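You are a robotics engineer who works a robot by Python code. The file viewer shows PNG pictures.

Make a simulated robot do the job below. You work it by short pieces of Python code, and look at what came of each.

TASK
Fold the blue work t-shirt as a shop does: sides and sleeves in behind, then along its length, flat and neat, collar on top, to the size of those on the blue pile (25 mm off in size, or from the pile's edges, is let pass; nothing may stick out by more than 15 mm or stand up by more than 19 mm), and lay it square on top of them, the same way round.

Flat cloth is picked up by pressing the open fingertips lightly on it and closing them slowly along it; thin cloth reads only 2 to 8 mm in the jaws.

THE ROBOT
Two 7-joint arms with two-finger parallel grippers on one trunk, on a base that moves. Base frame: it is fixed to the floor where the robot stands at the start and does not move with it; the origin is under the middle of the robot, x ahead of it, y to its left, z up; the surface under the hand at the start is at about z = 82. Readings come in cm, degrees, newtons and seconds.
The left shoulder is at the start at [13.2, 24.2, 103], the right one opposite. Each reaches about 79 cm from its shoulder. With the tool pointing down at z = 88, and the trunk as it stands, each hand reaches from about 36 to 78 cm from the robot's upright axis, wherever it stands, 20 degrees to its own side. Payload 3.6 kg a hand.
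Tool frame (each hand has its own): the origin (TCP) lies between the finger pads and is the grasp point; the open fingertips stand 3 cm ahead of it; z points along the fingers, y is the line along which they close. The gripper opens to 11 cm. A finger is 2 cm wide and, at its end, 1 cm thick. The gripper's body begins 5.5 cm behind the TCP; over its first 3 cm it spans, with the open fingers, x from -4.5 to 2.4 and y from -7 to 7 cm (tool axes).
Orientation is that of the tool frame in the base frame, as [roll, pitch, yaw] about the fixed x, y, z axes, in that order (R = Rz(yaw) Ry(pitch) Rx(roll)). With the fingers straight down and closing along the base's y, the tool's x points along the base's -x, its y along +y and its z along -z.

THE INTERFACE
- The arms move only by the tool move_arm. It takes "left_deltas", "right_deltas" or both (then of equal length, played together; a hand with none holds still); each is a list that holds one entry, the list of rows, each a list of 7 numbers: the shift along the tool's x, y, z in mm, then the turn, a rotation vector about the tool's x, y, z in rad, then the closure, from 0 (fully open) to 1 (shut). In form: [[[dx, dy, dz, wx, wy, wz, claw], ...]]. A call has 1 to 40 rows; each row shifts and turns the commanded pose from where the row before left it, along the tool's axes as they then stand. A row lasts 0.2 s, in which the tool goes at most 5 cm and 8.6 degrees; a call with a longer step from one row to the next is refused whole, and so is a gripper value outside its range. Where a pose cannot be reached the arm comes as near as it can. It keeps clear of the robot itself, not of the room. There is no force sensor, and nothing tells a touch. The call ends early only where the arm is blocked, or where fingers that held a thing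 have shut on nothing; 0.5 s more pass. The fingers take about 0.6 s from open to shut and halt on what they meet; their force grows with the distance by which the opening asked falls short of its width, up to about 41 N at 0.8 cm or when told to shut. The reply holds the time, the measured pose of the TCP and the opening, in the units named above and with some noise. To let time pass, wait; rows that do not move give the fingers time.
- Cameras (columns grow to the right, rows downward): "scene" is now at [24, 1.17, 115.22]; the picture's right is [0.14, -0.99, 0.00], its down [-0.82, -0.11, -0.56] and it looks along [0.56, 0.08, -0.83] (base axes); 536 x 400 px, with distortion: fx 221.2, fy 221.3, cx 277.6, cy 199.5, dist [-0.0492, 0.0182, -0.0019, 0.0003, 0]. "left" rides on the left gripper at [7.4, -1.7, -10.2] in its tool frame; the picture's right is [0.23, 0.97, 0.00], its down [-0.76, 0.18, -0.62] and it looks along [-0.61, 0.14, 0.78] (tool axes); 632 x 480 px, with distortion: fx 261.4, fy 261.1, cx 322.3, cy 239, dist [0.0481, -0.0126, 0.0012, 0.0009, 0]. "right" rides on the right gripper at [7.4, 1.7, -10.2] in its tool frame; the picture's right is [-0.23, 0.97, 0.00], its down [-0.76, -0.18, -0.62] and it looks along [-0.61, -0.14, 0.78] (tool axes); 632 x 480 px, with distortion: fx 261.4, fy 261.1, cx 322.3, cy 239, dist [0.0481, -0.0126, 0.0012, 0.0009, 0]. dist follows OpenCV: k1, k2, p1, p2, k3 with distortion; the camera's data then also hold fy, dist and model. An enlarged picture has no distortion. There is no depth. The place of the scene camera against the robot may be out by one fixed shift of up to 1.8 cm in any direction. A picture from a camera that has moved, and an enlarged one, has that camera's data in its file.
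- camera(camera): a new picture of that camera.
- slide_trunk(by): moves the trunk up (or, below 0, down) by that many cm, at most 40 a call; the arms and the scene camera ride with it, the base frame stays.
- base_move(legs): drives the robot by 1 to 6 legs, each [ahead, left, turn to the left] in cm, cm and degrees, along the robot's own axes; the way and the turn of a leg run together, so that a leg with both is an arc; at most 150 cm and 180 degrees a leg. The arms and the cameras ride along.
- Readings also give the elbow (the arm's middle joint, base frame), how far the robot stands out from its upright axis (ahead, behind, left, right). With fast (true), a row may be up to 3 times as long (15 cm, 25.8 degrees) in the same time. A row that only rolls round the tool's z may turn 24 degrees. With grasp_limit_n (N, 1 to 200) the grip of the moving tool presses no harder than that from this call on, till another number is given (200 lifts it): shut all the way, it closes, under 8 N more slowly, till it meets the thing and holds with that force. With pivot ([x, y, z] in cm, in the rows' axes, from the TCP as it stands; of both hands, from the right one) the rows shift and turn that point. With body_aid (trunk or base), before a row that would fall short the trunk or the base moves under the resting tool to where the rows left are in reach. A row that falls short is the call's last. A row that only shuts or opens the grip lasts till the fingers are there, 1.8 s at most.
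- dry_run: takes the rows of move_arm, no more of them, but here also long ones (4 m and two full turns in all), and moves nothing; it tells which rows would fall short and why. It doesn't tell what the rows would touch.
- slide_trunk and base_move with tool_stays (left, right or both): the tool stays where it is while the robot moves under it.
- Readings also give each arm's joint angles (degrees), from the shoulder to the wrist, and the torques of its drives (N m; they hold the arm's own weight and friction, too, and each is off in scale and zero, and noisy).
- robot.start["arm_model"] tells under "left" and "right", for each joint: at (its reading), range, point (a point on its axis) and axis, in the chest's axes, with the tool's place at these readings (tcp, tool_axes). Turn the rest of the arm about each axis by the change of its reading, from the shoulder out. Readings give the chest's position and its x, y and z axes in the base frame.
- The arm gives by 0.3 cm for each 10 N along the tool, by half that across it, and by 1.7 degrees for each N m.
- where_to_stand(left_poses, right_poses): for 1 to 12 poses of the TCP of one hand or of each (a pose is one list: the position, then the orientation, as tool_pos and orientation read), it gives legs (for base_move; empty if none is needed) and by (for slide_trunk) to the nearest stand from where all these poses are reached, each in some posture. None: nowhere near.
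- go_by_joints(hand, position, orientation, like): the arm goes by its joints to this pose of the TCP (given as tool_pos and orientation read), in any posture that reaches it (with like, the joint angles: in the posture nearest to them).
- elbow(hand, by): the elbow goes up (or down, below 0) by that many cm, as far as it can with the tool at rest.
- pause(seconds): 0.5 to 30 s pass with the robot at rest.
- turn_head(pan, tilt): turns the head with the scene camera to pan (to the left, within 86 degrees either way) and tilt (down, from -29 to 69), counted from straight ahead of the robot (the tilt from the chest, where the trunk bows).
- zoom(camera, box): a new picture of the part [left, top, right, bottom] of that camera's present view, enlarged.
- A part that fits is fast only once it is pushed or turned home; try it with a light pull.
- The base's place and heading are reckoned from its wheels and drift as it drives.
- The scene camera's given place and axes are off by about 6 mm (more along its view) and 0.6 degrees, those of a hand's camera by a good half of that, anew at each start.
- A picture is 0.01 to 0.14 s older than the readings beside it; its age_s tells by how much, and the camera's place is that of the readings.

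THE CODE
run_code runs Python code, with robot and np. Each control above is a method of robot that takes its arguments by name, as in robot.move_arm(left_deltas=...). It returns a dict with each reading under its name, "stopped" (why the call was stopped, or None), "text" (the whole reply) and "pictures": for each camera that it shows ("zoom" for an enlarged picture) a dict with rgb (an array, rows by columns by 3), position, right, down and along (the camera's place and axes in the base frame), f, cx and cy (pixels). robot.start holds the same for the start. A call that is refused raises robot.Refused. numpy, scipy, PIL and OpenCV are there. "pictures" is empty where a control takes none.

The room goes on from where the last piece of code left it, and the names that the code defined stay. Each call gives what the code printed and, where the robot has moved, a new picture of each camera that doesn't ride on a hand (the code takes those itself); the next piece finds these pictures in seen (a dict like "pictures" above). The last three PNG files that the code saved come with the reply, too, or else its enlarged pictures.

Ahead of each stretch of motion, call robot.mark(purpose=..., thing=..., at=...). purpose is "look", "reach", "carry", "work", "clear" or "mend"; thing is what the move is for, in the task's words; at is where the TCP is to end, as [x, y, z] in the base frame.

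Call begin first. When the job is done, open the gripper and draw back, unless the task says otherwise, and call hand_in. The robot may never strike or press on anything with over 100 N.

Request:
begin()

```text
The code runs in /workdir/runs/start0.
t: 0.0
left_tool_pos: [32.97, 24.9, 115.32]
left_orientation: [-179.5, 0.3, -179.9]
left_gripper_width: 11.0
left_joint angles: [164.9, 55.9, -88.3, 115.5, -102.4, 155.0, -172.6]
left_joint torques: [9.42, -6.15, 3.53, -2.8, 0.11, 0.24, 0.0]
left_elbow: [24.1, 48.4, 119.59]
right_tool_pos: [47.05, -6.82, 107.19]
right_orientation: [-179.8, -0.4, 179.8]
right_gripper_width: 11.0
right_joint angles: [143.7, 22.6, -91.3, 95.6, -98.2, 122.7, -146.9]
right_joint torques: [12.22, 1.5, 5.64, -2.73, 0.1, 0.1, 0.05]
right_elbow: [37.59, -33.51, 120.29]
trunk travel left (down, up): [-14.9, 61.4]
robot x, y, heading: [0.2, -0.33, 0.2]
stands out: [52.0, 27.0, 55.0, 39.0]
chest position: [11.36, 0.0, 103.57]
chest axes: [[0.9494, 0.0, -0.3142], [0.0, 1.0, -0.0001], [0.3142, 0.0001, 0.9494]]
head pan, tilt: [7.8, 55.8]
at 0 s; pictures: scene
```

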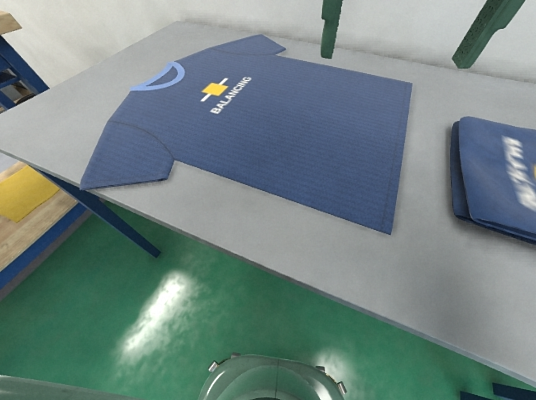

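```python
import json, cv2
from PIL import Image
print(robot.start.keys())
print({k:v for k,v in robot.start.items() if k not in ('pictures','text')})
def save(p,name,s=1):
    im=Image.fromarray(p['rgb'])
    if s!=1: im=im.resize((int(im.width*s),int(im.height*s)),Image.LANCZOS)
    im.save(name)
P={}
for c in ['scene','left','right']:
    r=robot.camera(camera=c)
    p=r['pictures'][c]; P[c]=p
    print(c,{k:v for k,v in p.items() if k!='rgb'})
    save(p,c+'.png',2)
```

```text
dict_keys(['stopped', 'text', 't', 'left_tool_pos', 'left_orientation', 'left_gripper_width', 'left_joint angles', 'left_joint torques', 'left_elbow', 'right_tool_pos', 'right_orientation', 'right_gripper_width', 'right_joint angles', 'right_joint torques', 'right_elbow', 'trunk travel left (down, up)', 'robot x, y, heading', 'stands out', 'chest position', 'chest axes', 'head pan, tilt', 'pictures', 'arm_model'])
{'stopped': None, 't': 0.0, 'left_tool_pos': [32.97, 24.9, 115.32], 'left_orientation': [-179.5, 0.3, -179.9], 'left_gripper_width': 11.0, 'left_joint angles': [164.9, 55.9, -88.3, 115.5, -102.4, 155.0, -172.6], 'left_joint torques': [9.42, -6.15, 3.53, -2.8, 0.11, 0.24, 0.0], 'left_elbow': [24.1, 48.4, 119.59], 'right_tool_pos': [47.05, -6.82, 107.19], 'right_orientation': [-179.8, -0.4, 179.8], 'right_gripper_width': 11.0, 'right_joint angles': [143.7, 22.6, -91.3, 95.6, -98.2, 122.7, -146.9], 'right_joint torques': [12.22, 1.5, 5.64, -2.73, 0.1, 0.1, 0.05], 'right_elbow': [37.59, -33.51, 120.29], 'trunk travel left (down, up)': [-14.9, 61.4], 'robot x, y, heading': [0.2, -0.33, 0.2], 'stands out': [52.0, 27.0, 55.0, 39.0], 'chest position': [11.36, 0.0, 103.57], 'chest axes': [[0.9494, 0.0, -0.3142], [0.0, 1.0, -0.0001], [0.3142, 0.0001, 0.9494]], 'head pan, tilt': [7.8, 55.8], 'arm_model':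 {'left': {'at': [164.87, 55.93, -88.3, 115.46, -102.36, 154.97, -172.63], 'range': [[-66.0, 170.0], [-23.0, 147.0], [-147.0, 147.0], [2.0, 144.0], [-164.0, 164.0], [-164.0, 164.0], [-172.0, 172.0]], 'point': [[1.93, 17.36, 0.01], [1.93, 24.16, 0.01], [3.29, 31.91, 5.08], [7.02, 48.37, 19.24], [8.62, 41.91, 26.25], [10.7, 25.04, 35.97], [12.46, 24.99, 30.76]], 'axis': [[0.0, -1.0, -0.0001], [-0.9655, -0.0001, 0.2604], [-0.1458, -0.8283, -0.5409], [0.9715, -0.0166, -0.2366], [-0.1062, 0.8617, -0.4963], [-0.0538, 0.8631, 0.5022], [-0.3195, 0.0082, 0.9476]], 'slides': [False, False, False, False, False, False, False], 'tcp': [16.77, 24.88, 17.97], 'tool_axes': [[-0.9476, -0.0018, -0.3194], [0.0009, 1.0, -0.0084], [0.3195, -0.0082, -0.9476]]}, 'right': {'at': [143.73, 22.57, -91.32, 95.65, -98.18, 122.74, -146.91], 'range': [[-66.0, 170.0], [-23.0, 147.0], [-147.0, 147.0], [2.0, 144.0], [-164.0, 164.0], [-164.0, 164.0], [-172.0, 172.0]], 'point': [[1.93, -17.38, 0.01], [1.93, -24.18, 0.01], [7.04, -27.77, 6.98], [19.67, -33.47, 24.11], [23.08, -25.5, 28.4], [26.81, -6.77, 32.73], [28.51, -6.79, 27.5]], 'axis': [[0.0, -1.0, -0.0001], [0.8067, 0.0001, -0.591], [0.5457, -0.3839, 0.7448], [-0.8012, 0.0212, 0.598], [0.1904, 0.9564, 0.2213], [-0.2922, 0.7254, -0.6232], [0.3082, -0.0037, -0.9513]], 'slides': [False, False, False, False, False, False, False], 'tcp': [32.67, -6.84, 14.66], 'tool_axes': [[-0.9513, 0.0037, -0.3082], [0.0047, 1.0, -0.0024], [0.3082, -0.0037, -0.9513]]}}}
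scene {'position': array([ 24.  ,   1.17, 115.22]), 'right': array([ 0.1362, -0.9907,  0.    ]), 'down': array([-0.8194, -0.1126, -0.5621]), 'along': array([ 0.5568,  0.0765, -0.8271]), 'f': 221.2, 'cx': 277.6, 'cy': 199.5, 'fy': 221.3, 'dist': array([-0.0492,  0.0182, -0.0019,  0.0003,  0.    ]), 'model': 'radial', 'age_s': 0.027}
left {'position': array([ 25.58,  23.29, 125.53]), 'right': array([-0.2283,  0.9736, -0.0087]), 'down': array([0.7584, 0.1834, 0.6254]), 'along': array([ 0.6105,  0.1361, -0.7802]), 'f': 261.4, 'cx': 322.3, 'cy': 239.0, 'fy': 261.1, 'dist': array([ 0.0481, -0.0126,  0.0012,  0.0009,  0.    ]), 'model': 'radial', 'age_s': 0.022}
right {'position': array([ 39.71,  -5.02, 117.45]), 'right': array([ 0.2315,  0.9728, -0.0049]), 'down': array([ 0.765 , -0.1789,  0.6187]), 'along': array([ 0.601 , -0.1469, -0.7856]), 'f': 261.4, 'cx': 322.3, 'cy': 239.0, 'fy': 261.1, 'dist': array([ 0.0481, -0.0126,  0.0012,  0.0009,  0.    ]), 'model': 'radial', 'age_s': 0.051}
at 0 s; pictures: scene.png, left.png, right.png
```

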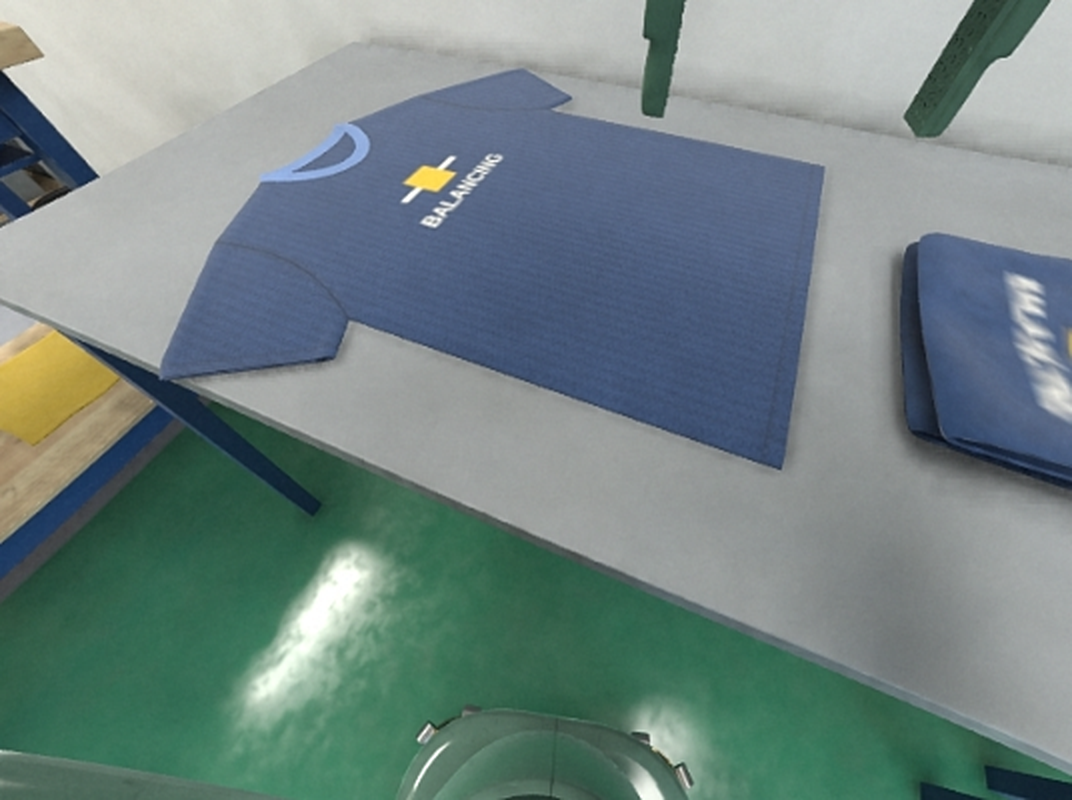

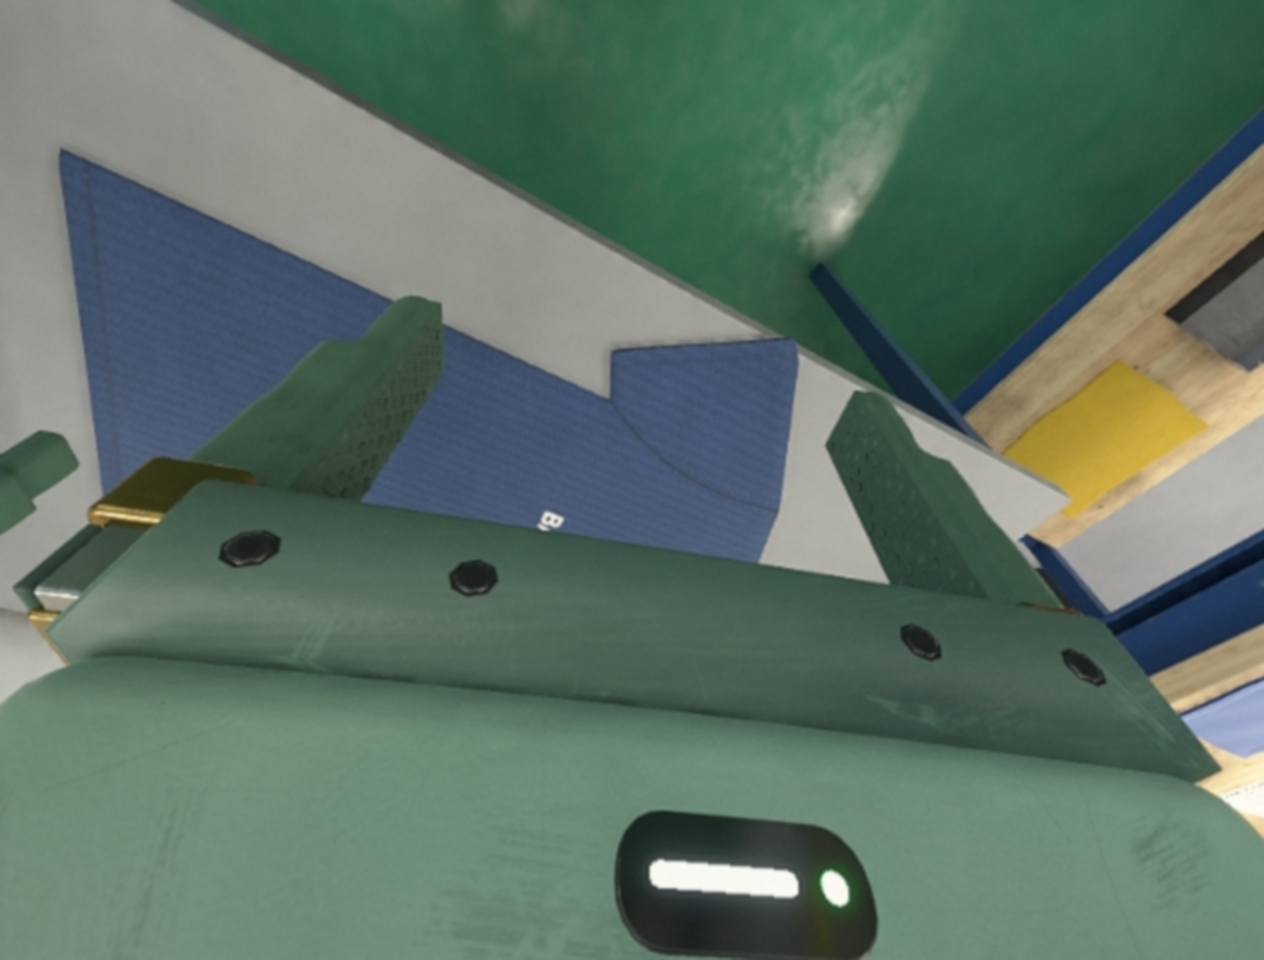

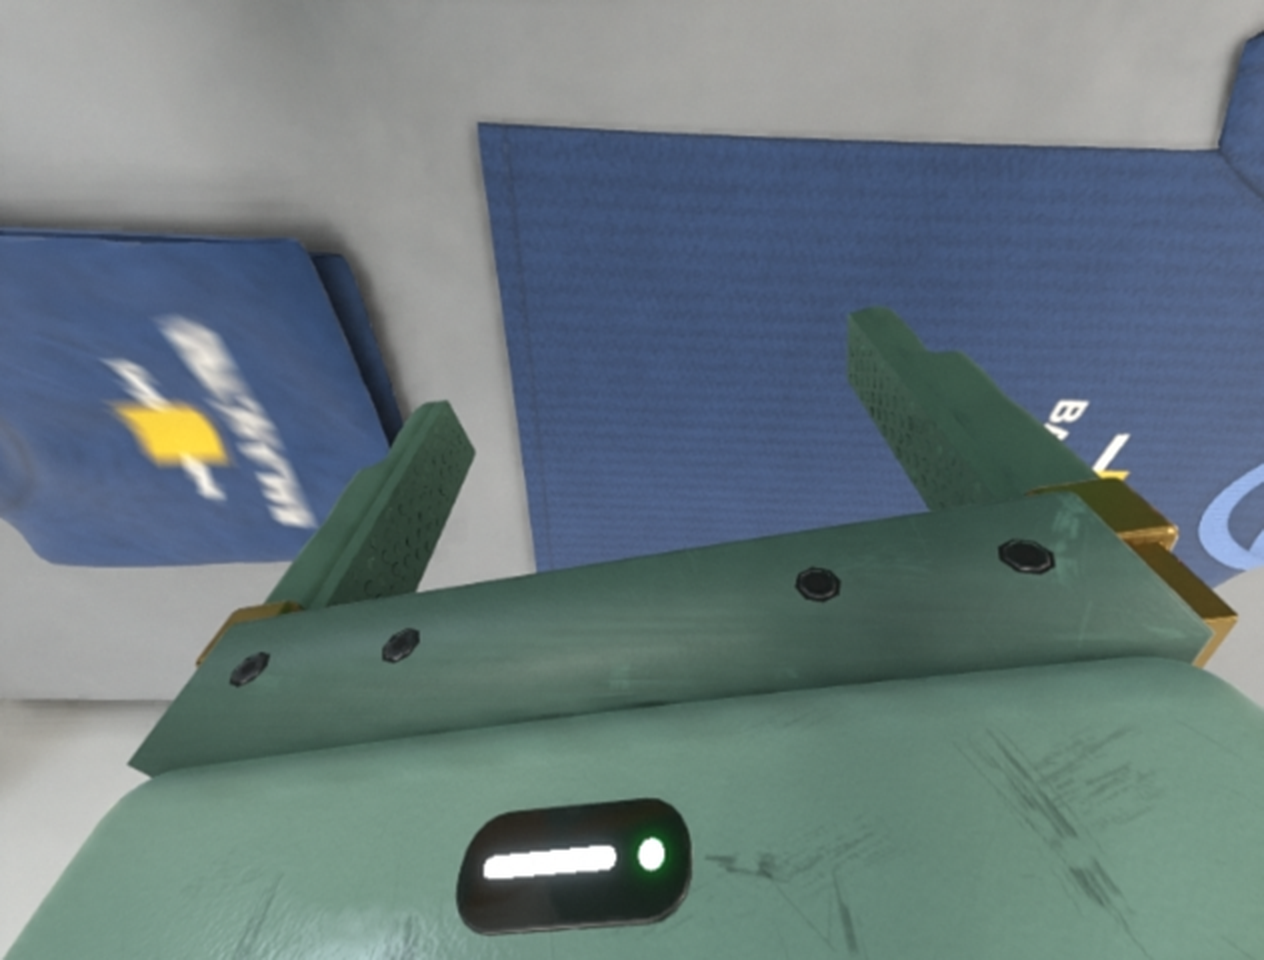

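```python
from scipy.spatial.transform import Rotation as Rot
def proj(p,X):
    X=np.asarray(X,float); d=X-p['position']
    x=d@p['right']; y=d@p['down']; z=d@p['along']
    zz=np.where(z>1e-3,z,np.nan)
    x=x/zz;y=y/zz
    k=p.get('dist',None)
    if k is not None:
        k1,k2,p1,p2,k3=k; r2=x*x+y*y
        f=1+k1*r2+k2*r2*r2+k3*r2**3
        bad=r2>3.2
        x,y=x*f+2*p1*x*y+p2*(r2+2*x*x), y*f+p1*(r2+2*y*y)+2*p2*x*y
        x=np.where(bad,np.nan,x)
    return np.stack([p['f']*x+p['cx'],p.get('fy',p['f'])*y+p['cy']],-1)
def ray(p,uv):
    K=np.array([[p['f'],0,p['cx']],[0,p.get('fy',p['f']),p['cy']],[0,0,1.]])
    k=p.get('dist',None); k=np.zeros(5) if k is None else np.array(k,float)
    q=cv2.undistortPointsIter(np.array(uv,float).reshape(1,1,2),K,k,None,None,(3,100,1e-9)).ravel()
    d=q[0]*p['right']+q[1]*p['down']+p['along']
    return d/np.linalg.norm(d)
def hit(p,uv,z):
    d=ray(p,uv); o=p['position']; return o+d*(z-o[2])/d[2]
def tri(obs):
    A=np.zeros((3,3));b=np.zeros(3)
    for p,uv in obs:
        d=ray(p,uv);M=np.eye(3)-np.outer(d,d);A+=M;b+=M@p['position']
    X=np.linalg.solve(A,b)
    return X,[np.round(proj(p,X)-uv,1) for p,uv in obs]
def ortho(p,z,xr=(15,115),yr=(-70,90),s=8,grid=10,name=None):
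    xs=xr[1]-(np.arange(int((xr[1]-xr[0])*s))+.5)/s; ys=yr[1]-(np.arange(int((yr[1]-yr[0])*s))+.5)/s
    X,Y=np.meshgrid(xs,ys,indexing='ij')
    uv=proj(p,np.stack([X,Y,np.full_like(X,z)],-1)); uv=np.nan_to_num(uv,nan=-10).astype(np.float32)
    im=cv2.remap(p['rgb'],uv[...,0],uv[...,1],cv2.INTER_CUBIC)
    if grid:
        ov=im.copy()
        for x in range(int(np.ceil(xr[0]/grid))*grid,int(xr[1])+1,grid):
            r=int((xr[1]-x)*s); cv2.line(ov,(0,r),(im.shape[1],r),(255,255,0),1)
        for y in range(int(np.ceil(yr[0]/grid))*grid,int(yr[1])+1,grid):
            c=int((yr[1]-y)*s); cv2.line(ov,(c,0),(c,im.shape[0]),(255,255,0),1)
        im=cv2.addWeighted(ov,.3,im,.7,0)
        for x in range(int(np.ceil(xr[0]/grid))*grid,int(xr[1])+1,grid):
            cv2.putText(im,str(x),(2,int((xr[1]-x)*s)-2),0,.45,(255,60,60),1)
        for y in range(int(np.ceil(yr[0]/grid))*grid,int(yr[1])+1,grid):
            cv2.putText(im,str(y),(int((yr[1]-y)*s)+2,12),0,.45,(255,60,60),1)
    if name: Image.fromarray(im).save(name)
    return im
S0=P['scene'];L0=P['left'];R0=P['right']
print(tri([(S0,(782/2,468/2)),(L0,(61/2,149/2)),(R0,(479/2,122/2))]))
print(tri([(S0,(349/2,320/2)),(L0,(611/2,401/2)),(R0,(1220/2,150/2))]))
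print(tri([(L0,(61/2,149/2)),(R0,(479/2,122/2))]))
print(tri([(L0,(611/2,401/2)),(R0,(1220/2,150/2))]))
ortho(S0,82,name='o0.png')
robot.mark(purpose='look',thing='blue pile',at=[47,-6.8,107.2])
r=robot.turn_head(pan=-30,tilt=50); print(r['text'])
S1=robot.camera(camera='scene')['pictures']['scene']
save(S1,'s1.png',2); ortho(S1,82,name='o1.png')
```

```text
(array([ 40.3003674 , -14.07083239,  84.05031867]), [array([-1.2,  3.5]), array([-3.2,  2.9]), array([1.7, 0.8])])
(array([51.39470409, 25.39075381, 82.7417227 ]), [array([2.2, 4.9]), array([-1.6,  2.6]), array([9.9, 0.1])])
(array([ 40.21405218, -14.52389365,  82.91627082]), [array([-0.1, -0. ]), array([0., 0.])])
(array([51.64811222, 25.64919745, 81.23333526]), [array([-0. , -0.1]), array([0. , 0.1])])
t: 1.4
left_tool_pos: [32.95, 24.9, 115.27]
left_orientation: [-179.5, 0.2, -179.9]
left_gripper_width: 11.0
left_joint angles: [164.8, 56.0, -88.2, 115.6, -102.3, 154.9, -172.5]
left_joint torques: [9.5, -6.55, 3.55, -2.84, 0.1, 0.25, 0.0]
left_elbow: [24.1, 48.4, 119.59]
right_tool_pos: [47.08, -6.81, 107.19]
right_orientation: [-179.8, -0.4, 179.8]
right_gripper_width: 11.0
right_joint angles: [143.7, 22.5, -91.4, 95.6, -98.2, 122.8, -147.0]
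right_joint torques: [12.83, 1.21, 5.58, -2.93, 0.14, 0.11, 0.02]
right_elbow: [37.6, -33.4, 120.3]
trunk travel left (down, up): [-14.9, 61.4]
robot x, y, heading: [0.2, -0.33, 0.2]
stands out: [53.0, 27.0, 55.0, 39.0]
chest position: [11.35, 0.0, 103.57]
chest axes: [[0.9494, 0.0, -0.3142], [0.0, 1.0, -0.0001], [0.3142, 0.0001, 0.9494]]
head pan, tilt: [-30.0, 50.1]
at 1 s; pictures: scene, o0.png, s1.png, o1.png
```

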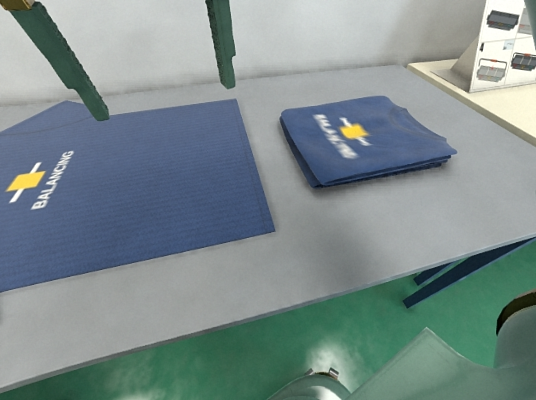

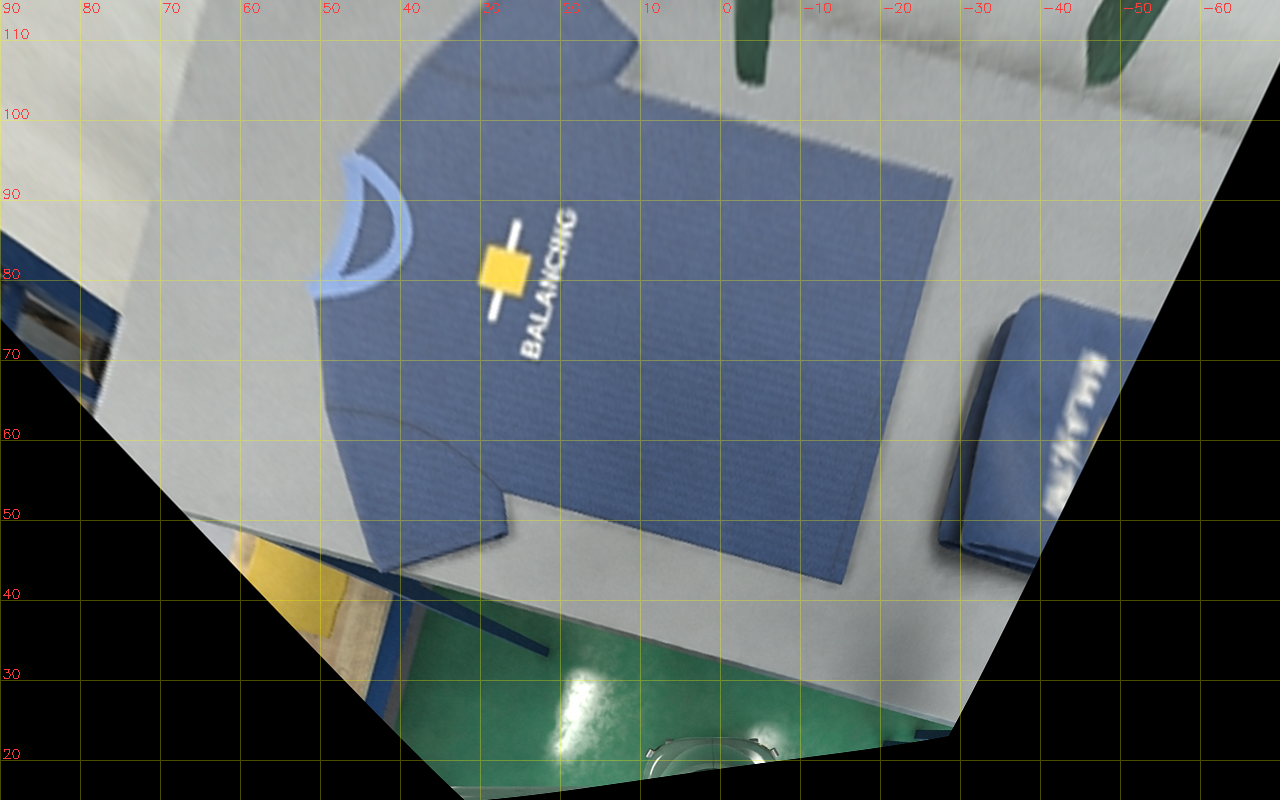

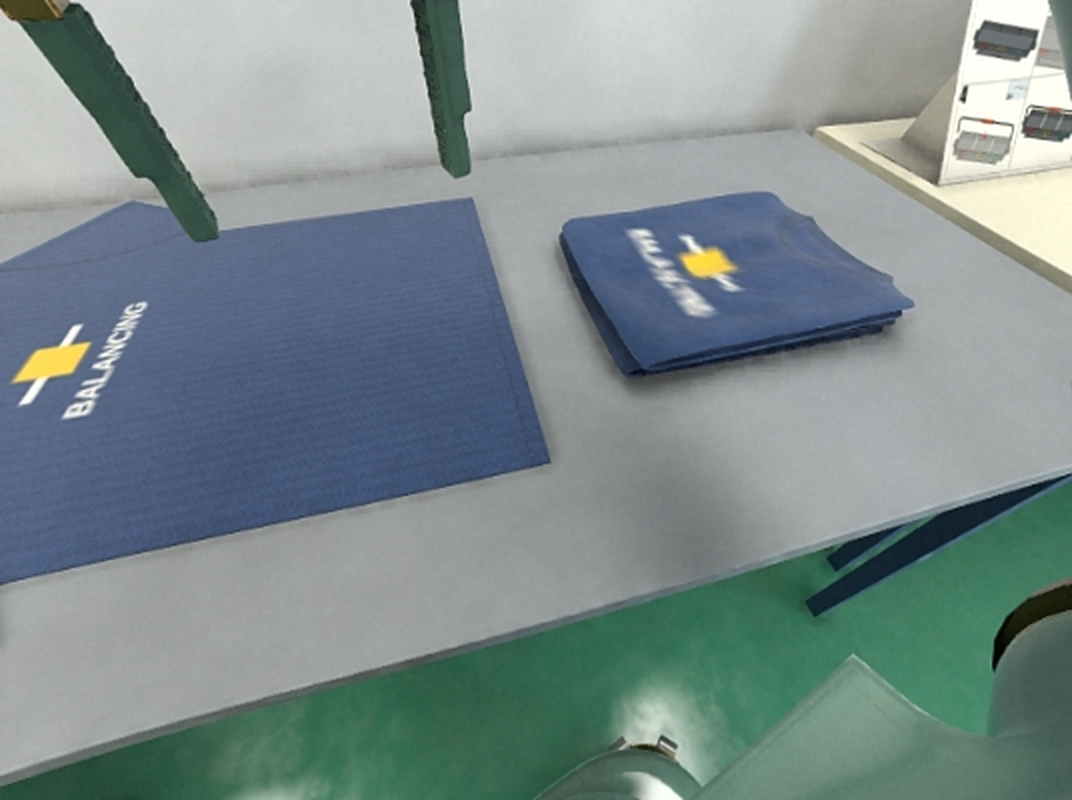

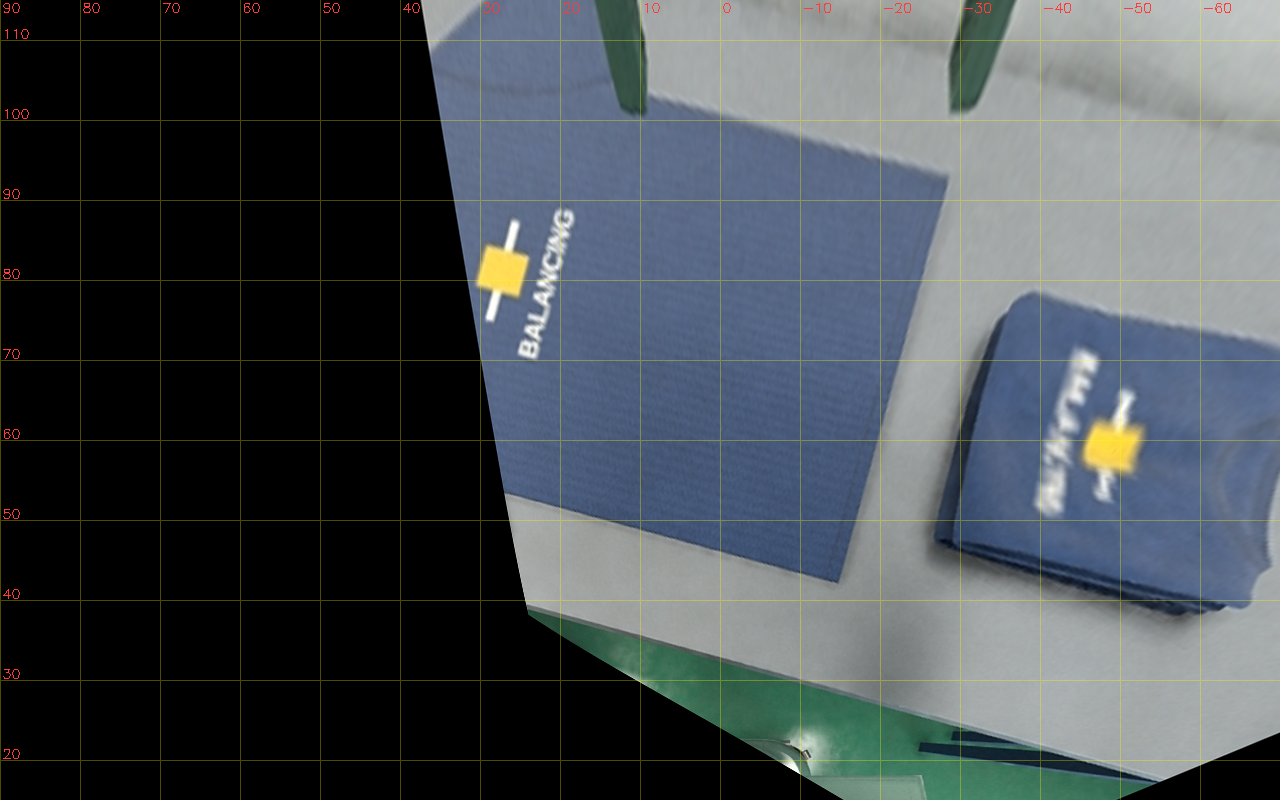

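```python
z1=robot.zoom(camera='scene',box=[265,75,475,205])['pictures']['zoom']; save(z1,'z1.png',2); print(z1['rgb'].shape,{k:v for k,v in z1.items() if k!='rgb'})
z2=robot.zoom(camera='right',box=[0,80,260,300])['pictures']['zoom']; save(z2,'z2.png',2); print(z2['rgb'].shape)
print({k:v for k,v in S1.items() if k!='rgb'})
ortho(R0,82,name='o2.png')
```

```text
(396, 536, 3) {'position': array([ 23.59,  -4.6 , 116.1 ]), 'right': array([-5.003e-01, -8.658e-01,  4.000e-04]), 'down': array([-0.6646,  0.3838, -0.6411]), 'along': array([ 0.5549, -0.321 , -0.7675]), 'f': 548.5, 'cx': 31.6, 'cy': 348.7, 'age_s': 0.028}
(479, 632, 3)
{'position': array([ 23.59,  -4.6 , 116.1 ]), 'right': array([-5.003e-01, -8.658e-01,  4.000e-04]), 'down': array([-0.6646,  0.3838, -0.6411]), 'along': array([ 0.5549, -0.321 , -0.7675]), 'f': 221.2, 'cx': 277.6, 'cy': 199.5, 'fy': 221.3, 'dist': array([-0.0492,  0.0182, -0.0019,  0.0003,  0.    ]), 'model': 'radial', 'age_s': 0.028}
at 1 s; pictures: z1.png, z2.png, o2.png
```

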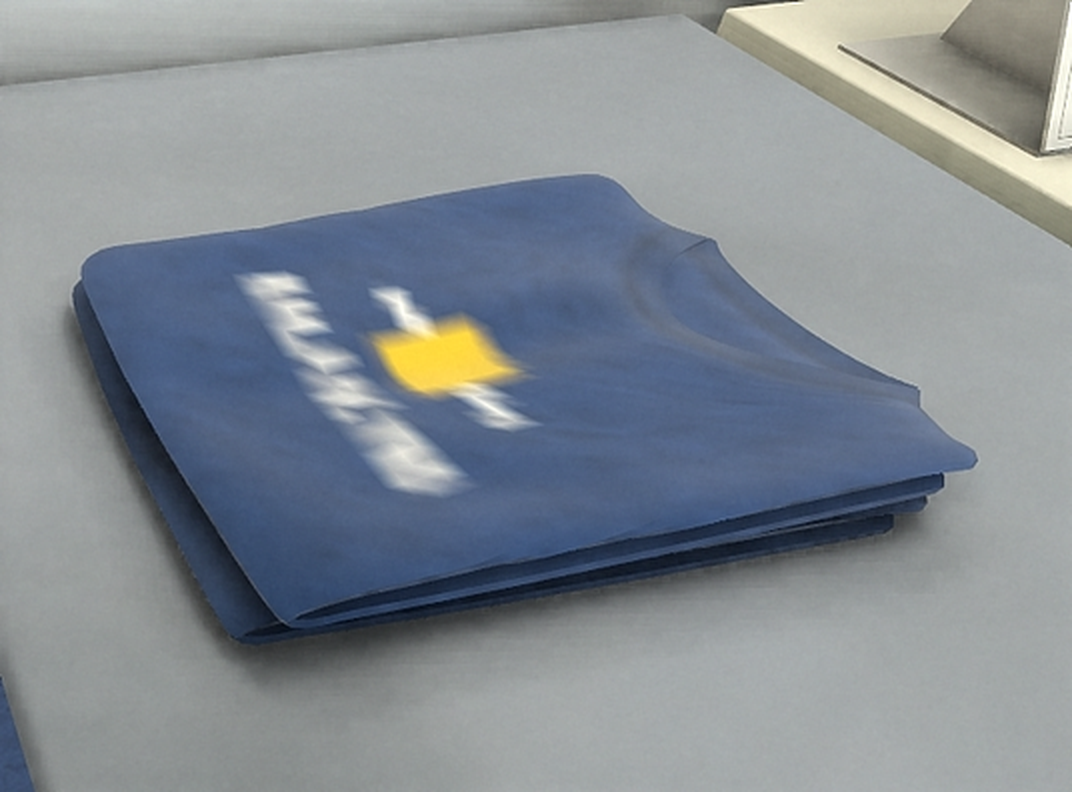

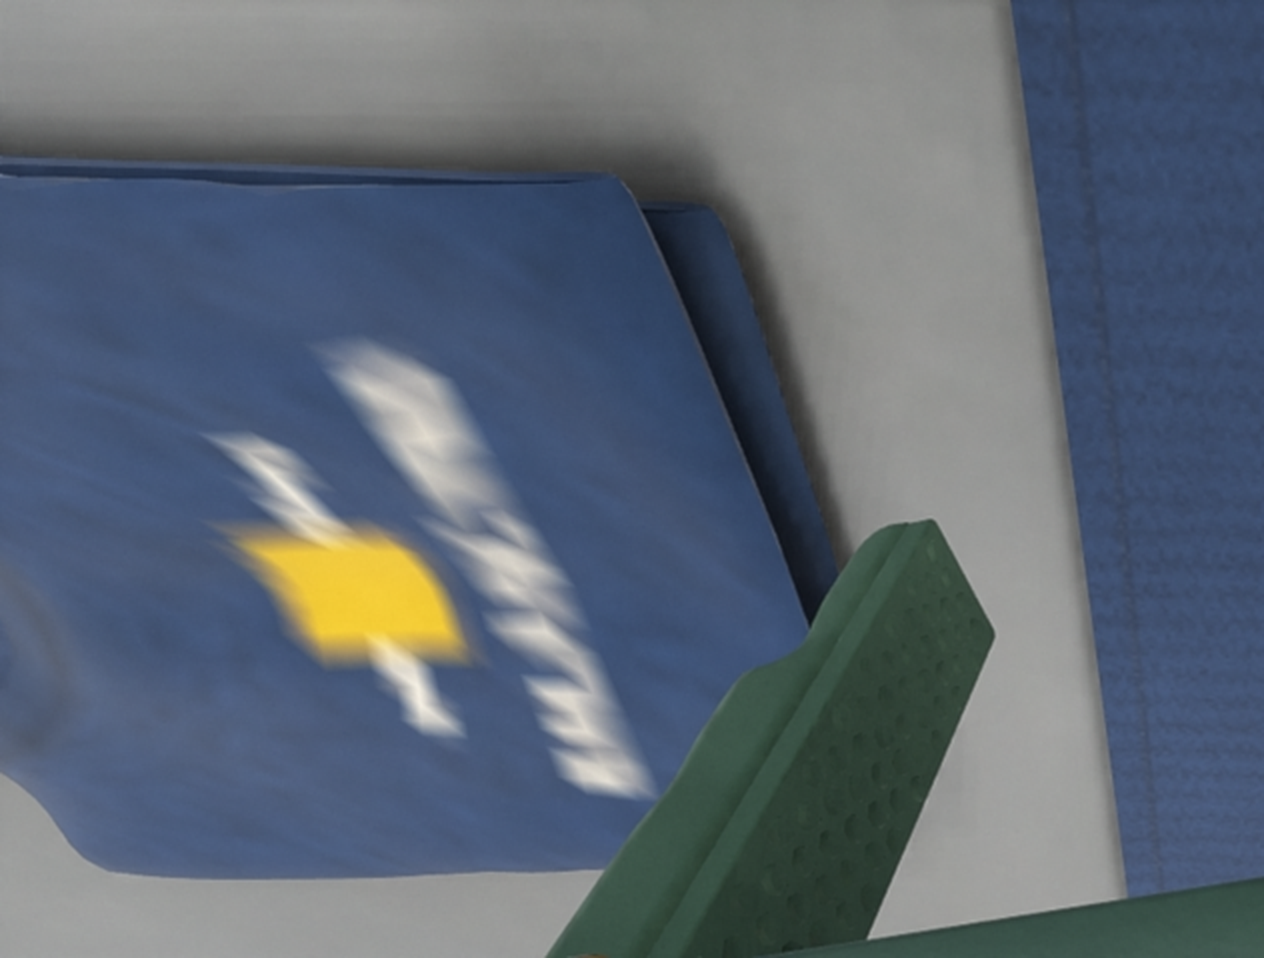

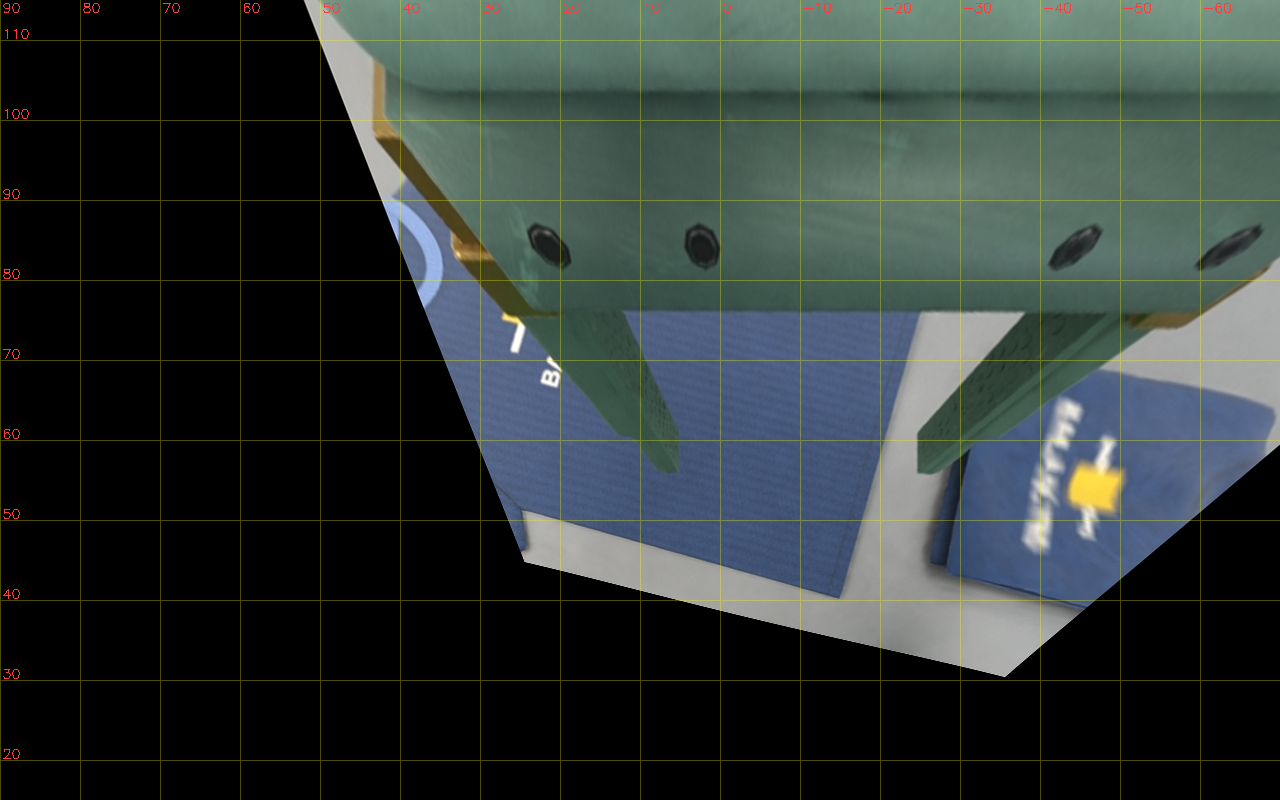

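```python
def crops(items,name,r=14,s=8,cols=5):
    tiles=[]
    for lab,p,uv in items:
        M=np.array([[1/s,0,uv[0]-r],[0,1/s,uv[1]-r]],np.float32)
        t=cv2.warpAffine(p['rgb'],M,(2*r*s,2*r*s),flags=cv2.INTER_CUBIC|cv2.WARP_INVERSE_MAP)
        c=r*s
        for a,b in [((c-20,c),(c-5,c)),((c+5,c),(c+20,c)),((c,c-20),(c,c-5)),((c,c+5),(c,c+20))]: cv2.line(t,a,b,(255,0,0),1)
        cv2.putText(t,lab,(2,12),0,.45,(255,255,0),1); t[-1]=0;t[:,-1]=0
        tiles.append(t)
    while len(tiles)%cols: tiles.append(np.zeros_like(tiles[0]))
    Image.fromarray(np.vstack([np.hstack(tiles[i:i+cols]) for i in range(0,len(tiles),cols)])).save(name)
cams={'S0':S0,'S1':S1,'L0':L0,'R0':R0}
F={'hemN':{'S0':(390.7,233.7),'S1':(274.5,231),'L0':(30.3,74.3),'R0':(239.2,61)},
   'hemF':{'S0':(412,83),'S1':(235.7,98.7)},
   'pitN':{'S0':(174.3,160),'L0':(305.3,200.3),'R0':(609.7,75)},
   'slN1':{'S0':(167.5,179),'L0':(305.7,175.5),'R0':(623,19.5)},
   'slN2':{'S0':(80,189),'L0':(398,169)},
   'bar':{'S0':(201,101),'S1':(10,201.5),'R0':(561,217.5)},
   'B':{'S0':(214,113.5),'S1':(37,208),'R0':(537,200),'L0':(277,256)},
   }
crops([(k+' '+c,cams[c],uv) for k,v in F.items() for c,uv in v.items()],'c.png')
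```

```text
at 1 s; pictures: c.png
```

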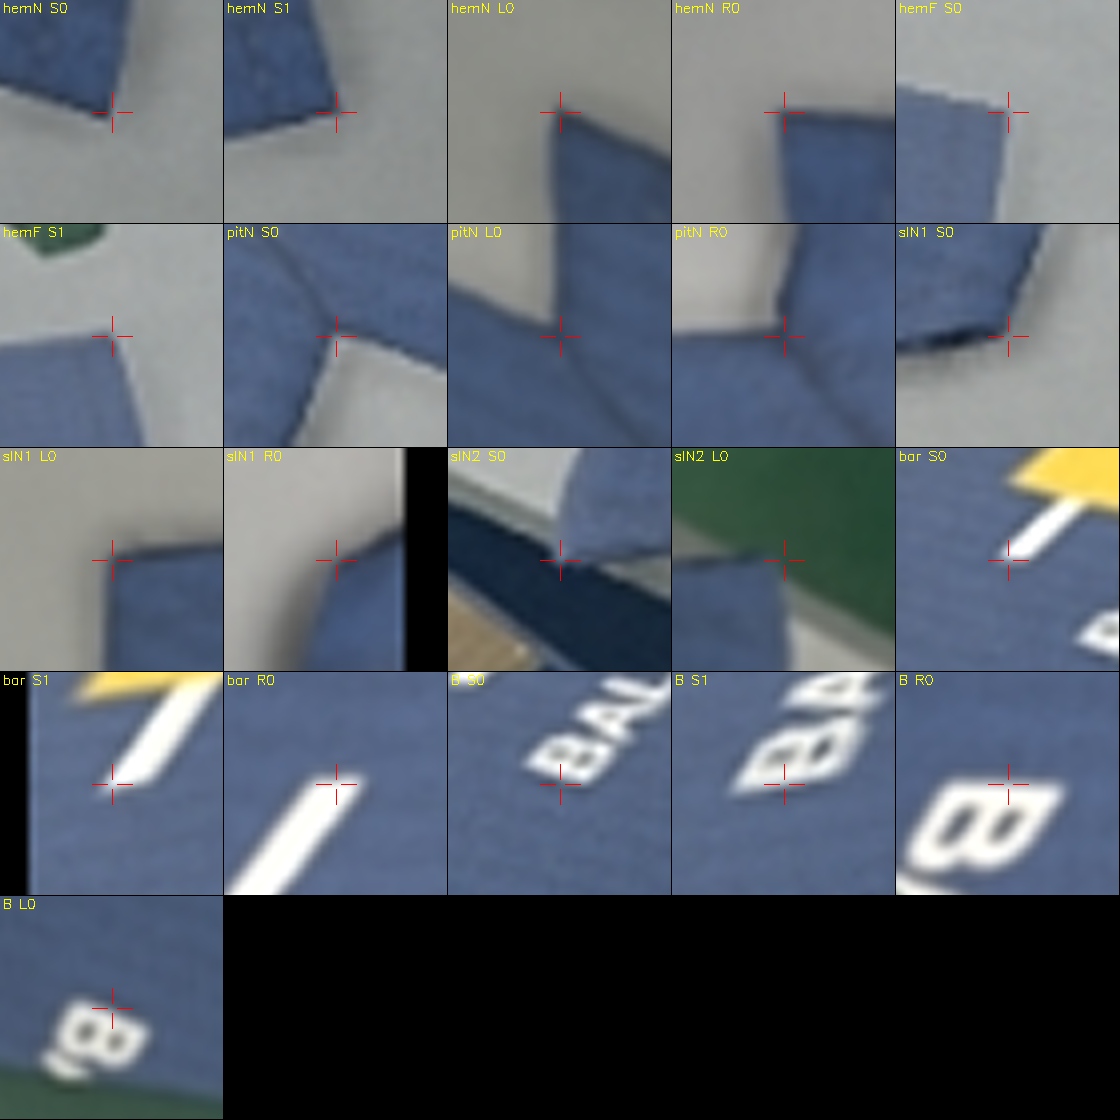

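```python
from scipy.optimize import least_squares
F={'hemN':{'S0':(390.7,234.5),'S1':(274.6,231.2),'L0':(30.0,73.8),'R0':(238.5,60.7)},
   'hemF':{'S0':(411.8,82.8),'S1':(235.7,98.3)},
   'pitN':{'S0':(174.2,159.6),'L0':(305.0,200.0),'R0':(609.5,74.5)},
   'slN1':{'S0':(167.5,179),'L0':(305.2,175.2),'R0':(622.8,19.3)},
   'bar':{'S0':(201.5,100.8),'S1':(11.2,202.2),'R0':(561.5,216.3)},
   'B':{'S0':(213.2,112.6),'S1':(36,208.2),'R0':(536.5,199.8),'L0':(277,256.3)},
   }
def adj(p,sh,rv,shc=np.zeros(3)):
    q=dict(p); Rc=np.stack([p['right'],p['down'],p['along']],1)
    q['position']=p['position']+sh+Rc@shc
    R2=Rc@Rot.from_rotvec(np.radians(rv)).as_matrix()
    q['right'],q['down'],q['along']=R2.T
    return q
keys=list(F)
def unpack(x):
    return {'S0':adj(S0,x[0:3],x[3:6],x[6:9]),'S1':adj(S1,x[0:3],x[3:6],x[6:9]),'L0':adj(L0,x[9:12],x[12:15]),'R0':adj(R0,x[15:18],x[18:21])}
def res(x):
    C=unpack(x); zt=x[21]; r=[]
    for i,k in enumerate(keys):
        X=np.array([x[22+3*i],x[23+3*i],zt+x[24+3*i]])
        r.append([x[24+3*i]/0.15])
        for c,uv in F[k].items(): r.append((proj(C[c],X)-uv)/0.5)
    r+= [x[0:3]/1.0,x[3:6]/.4,x[6:9]/.4,x[9:12]/.3,x[12:15]/.3,x[15:18]/.3,x[18:21]/.3,[(zt-82.5)/1]]
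    return np.concatenate(r)
x0=np.zeros(22+3*len(keys));x0[21]=82.5
for i,k in enumerate(keys): x0[22+3*i:24+3*i]=hit(S0,F[k]['S0'],83)[:2]
sol=least_squares(res,x0); x=sol.x
np.set_printoptions(precision=2,suppress=True,linewidth=150)
print(sol.cost,x[:22].copy(),x[22:].reshape(-1,3)); print(res(x))
print(np.sqrt(np.diag(np.linalg.inv(sol.jac.T@sol.jac)))[:22])
C=unpack(x)
def Rm(o): return Rot.from_euler('xyz',o,degrees=True).as_matrix()
zf=robot.zoom(camera='scene',box=[60,40,260,140])['pictures']['zoom']
im=zf['rgb'].copy(); im=cv2.resize(im,None,fx=2,fy=2,interpolation=cv2.INTER_CUBIC)
Rr=Rm(robot.start['right_orientation']); pr=np.array(robot.start['right_tool_pos'])
for q,col in [(zf,(255,0,0)),(adj(zf,x[0:3],x[3:6],x[6:9]),(255,255,0))]:
  for sy in (-1,1):
    for yy in (5.5,6.5):
      for xx in (-1,1):
        u=proj(q,pr+Rr@np.array([xx,sy*yy,3]))*2+.5
        cv2.circle(im,(int(u[0]),int(u[1])),2,col,-1)
Image.fromarray(im).save('f.png')
```

```text
10.942436024983559 [-0.96 -0.17 -1.26 -0.19  0.25 -0.03  0.03 -0.24  0.44  0.14 -0.08 -0.21 -0.27  0.03  0.29 -0.06  0.1   0.34 -0.29  0.39 -0.18 82.22] [[ 40.39 -14.72   0.06]
 [ 88.18 -27.88  -0.01]
 [ 51.36  25.48  -0.12]
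 [ 46.24  24.61   0.06]
 [ 71.16  26.4    0.04]
 [ 67.09  22.07  -0.04]]
[ 0.43 -0.3  -0.21  0.36 -0.34  0.41 -0.26 -0.27 -0.01 -0.04  0.19  0.32 -0.33 -0.26 -0.79 -0.71 -0.71 -0.5   0.22 -0.21 -0.34  0.37 -0.93  0.04
 -0.11 -0.37 -0.26  0.23  0.25  0.64  0.77 -0.55  0.25 -0.14  0.39 -0.26  1.   -0.07  0.91  0.28  1.21 -0.12 -0.08  0.59 -0.96 -0.17 -1.26 -0.49
  0.63 -0.09  0.08 -0.61  1.1   0.48 -0.28 -0.68 -0.91  0.11  0.98 -0.19  0.33  1.15 -0.98  1.31 -0.58 -0.28]
[0.35 0.34 0.44 0.21 0.19 0.18 0.17 0.27 0.32 0.24 0.27 0.24 0.23 0.25 0.2  0.25 0.27 0.23 0.24 0.25 0.22 0.54]
at 1 s; pictures: f.png
```

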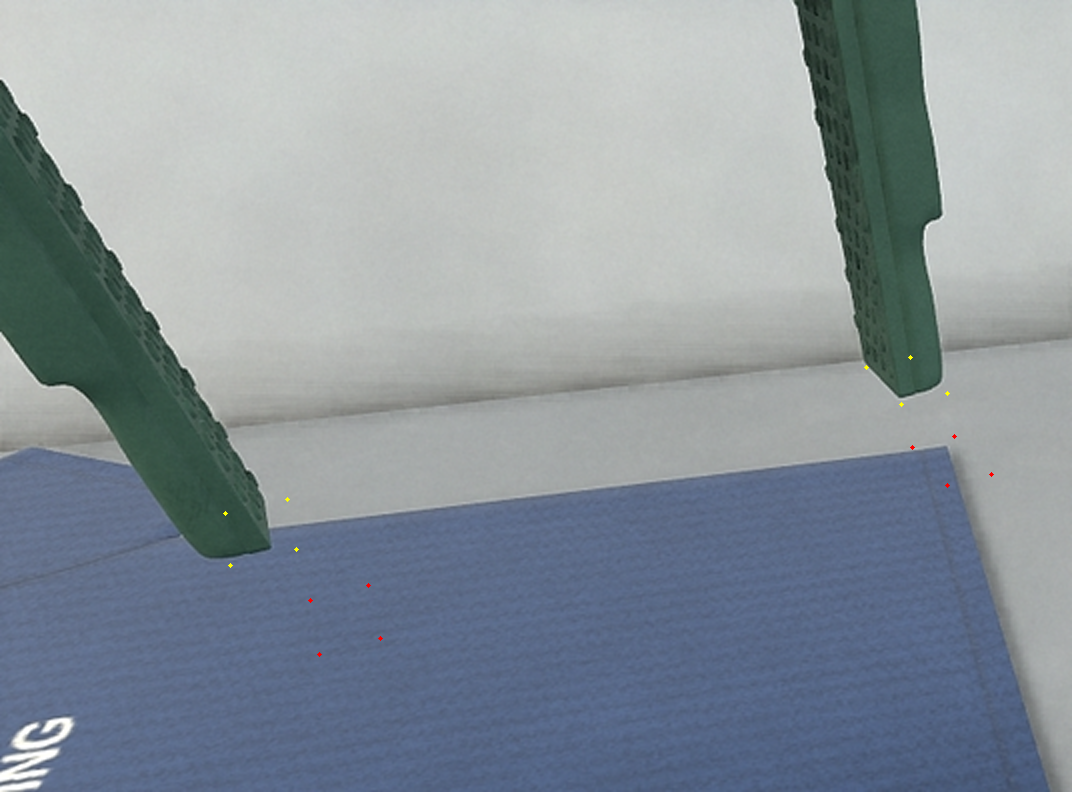

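```python
CAL=x.copy(); ZT=82.0
def scal(p): return adj(p,CAL[0:3],CAL[3:6],CAL[6:9])
cS0,cS1,cR0,cL0=C['S0'],C['S1'],C['R0'],C['L0']
e=[hit(cS0,uv,ZT) for uv in [(0,147),(200,237),(400,322),(535,380)]]; print(np.array(e))
a=hit(cS0,F['hemN']['S0'],82.2);b=hit(cS0,F['pitN']['S0'],82.2);c=hit(cS0,F['hemF']['S0'],82.2)
print(np.degrees(np.arctan2(*(b-a)[[0,1]])), np.degrees(np.arctan2(*(c-a)[[1,0]])))
TH=np.radians(-15.3)
RT=np.array([[np.cos(TH),-np.sin(TH),0],[np.sin(TH),np.cos(TH),0],[0,0,1]])  # table->base
def toT(p):
    q=dict(p)
    for k in ('position','right','down','along'): q[k]=RT.T@p[k]
    return q
ortho(toT(cS0),82.2,xr=(25,120),yr=(-30,95),s=10,grid=5,name='o0.png')
ortho(toT(cS1),82.2,xr=(25,120),yr=(-90,35),s=10,grid=5,name='o1.png')
# pile features
zz1=scal(z1); zz2=adj(z2,CAL[15:18],CAL[18:21])
for a,b in [((290,622),(622,180)),((240,640),(715,210)),((420,395),(400,525)),((377,338),(468,660)),((465,320),(325,660)),((520,375),(230,535)),((600,176),(100,868))]:
    X,rr=tri([(zz1,np.array(a)/2),(zz2,np.array(b)/2)]); print(RT.T@X,rr)
```

```text
[[ 49.77  63.77  82.  ]
 [ 36.05  14.84  82.  ]
 [ 28.01 -14.37  82.  ]
 [ 24.09 -28.52  82.  ]]
15.047984608703146 -15.312653228828623
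[ 49.1  -14.49  84.41] [array([-1.4,  1. ]), array([-2.5,  0.5])]
[ 50.42 -13.26  82.37] [array([-1.2,  0.9]), array([-2.1,  0.5])]
[ 59.86 -24.99  85.38] [array([-1.5,  1.4]), array([-3. ,  0.9])]
[ 66.24 -26.23  84.23] [array([-0.8,  0.8]), array([-1.6,  0.6])]
[ 66.05 -30.86  84.69] [array([-0.3,  0.3]), array([-0.5,  0.2])]
[ 60.44 -30.54  85.28] [array([ 0.2, -0.2]), array([ 0.6, -0.2])]
[ 76.86 -45.    85.34] [array([-0.1,  0.2]), array([-0.3,  0.1])]
at 1 s; pictures: o0.png, o1.png
```

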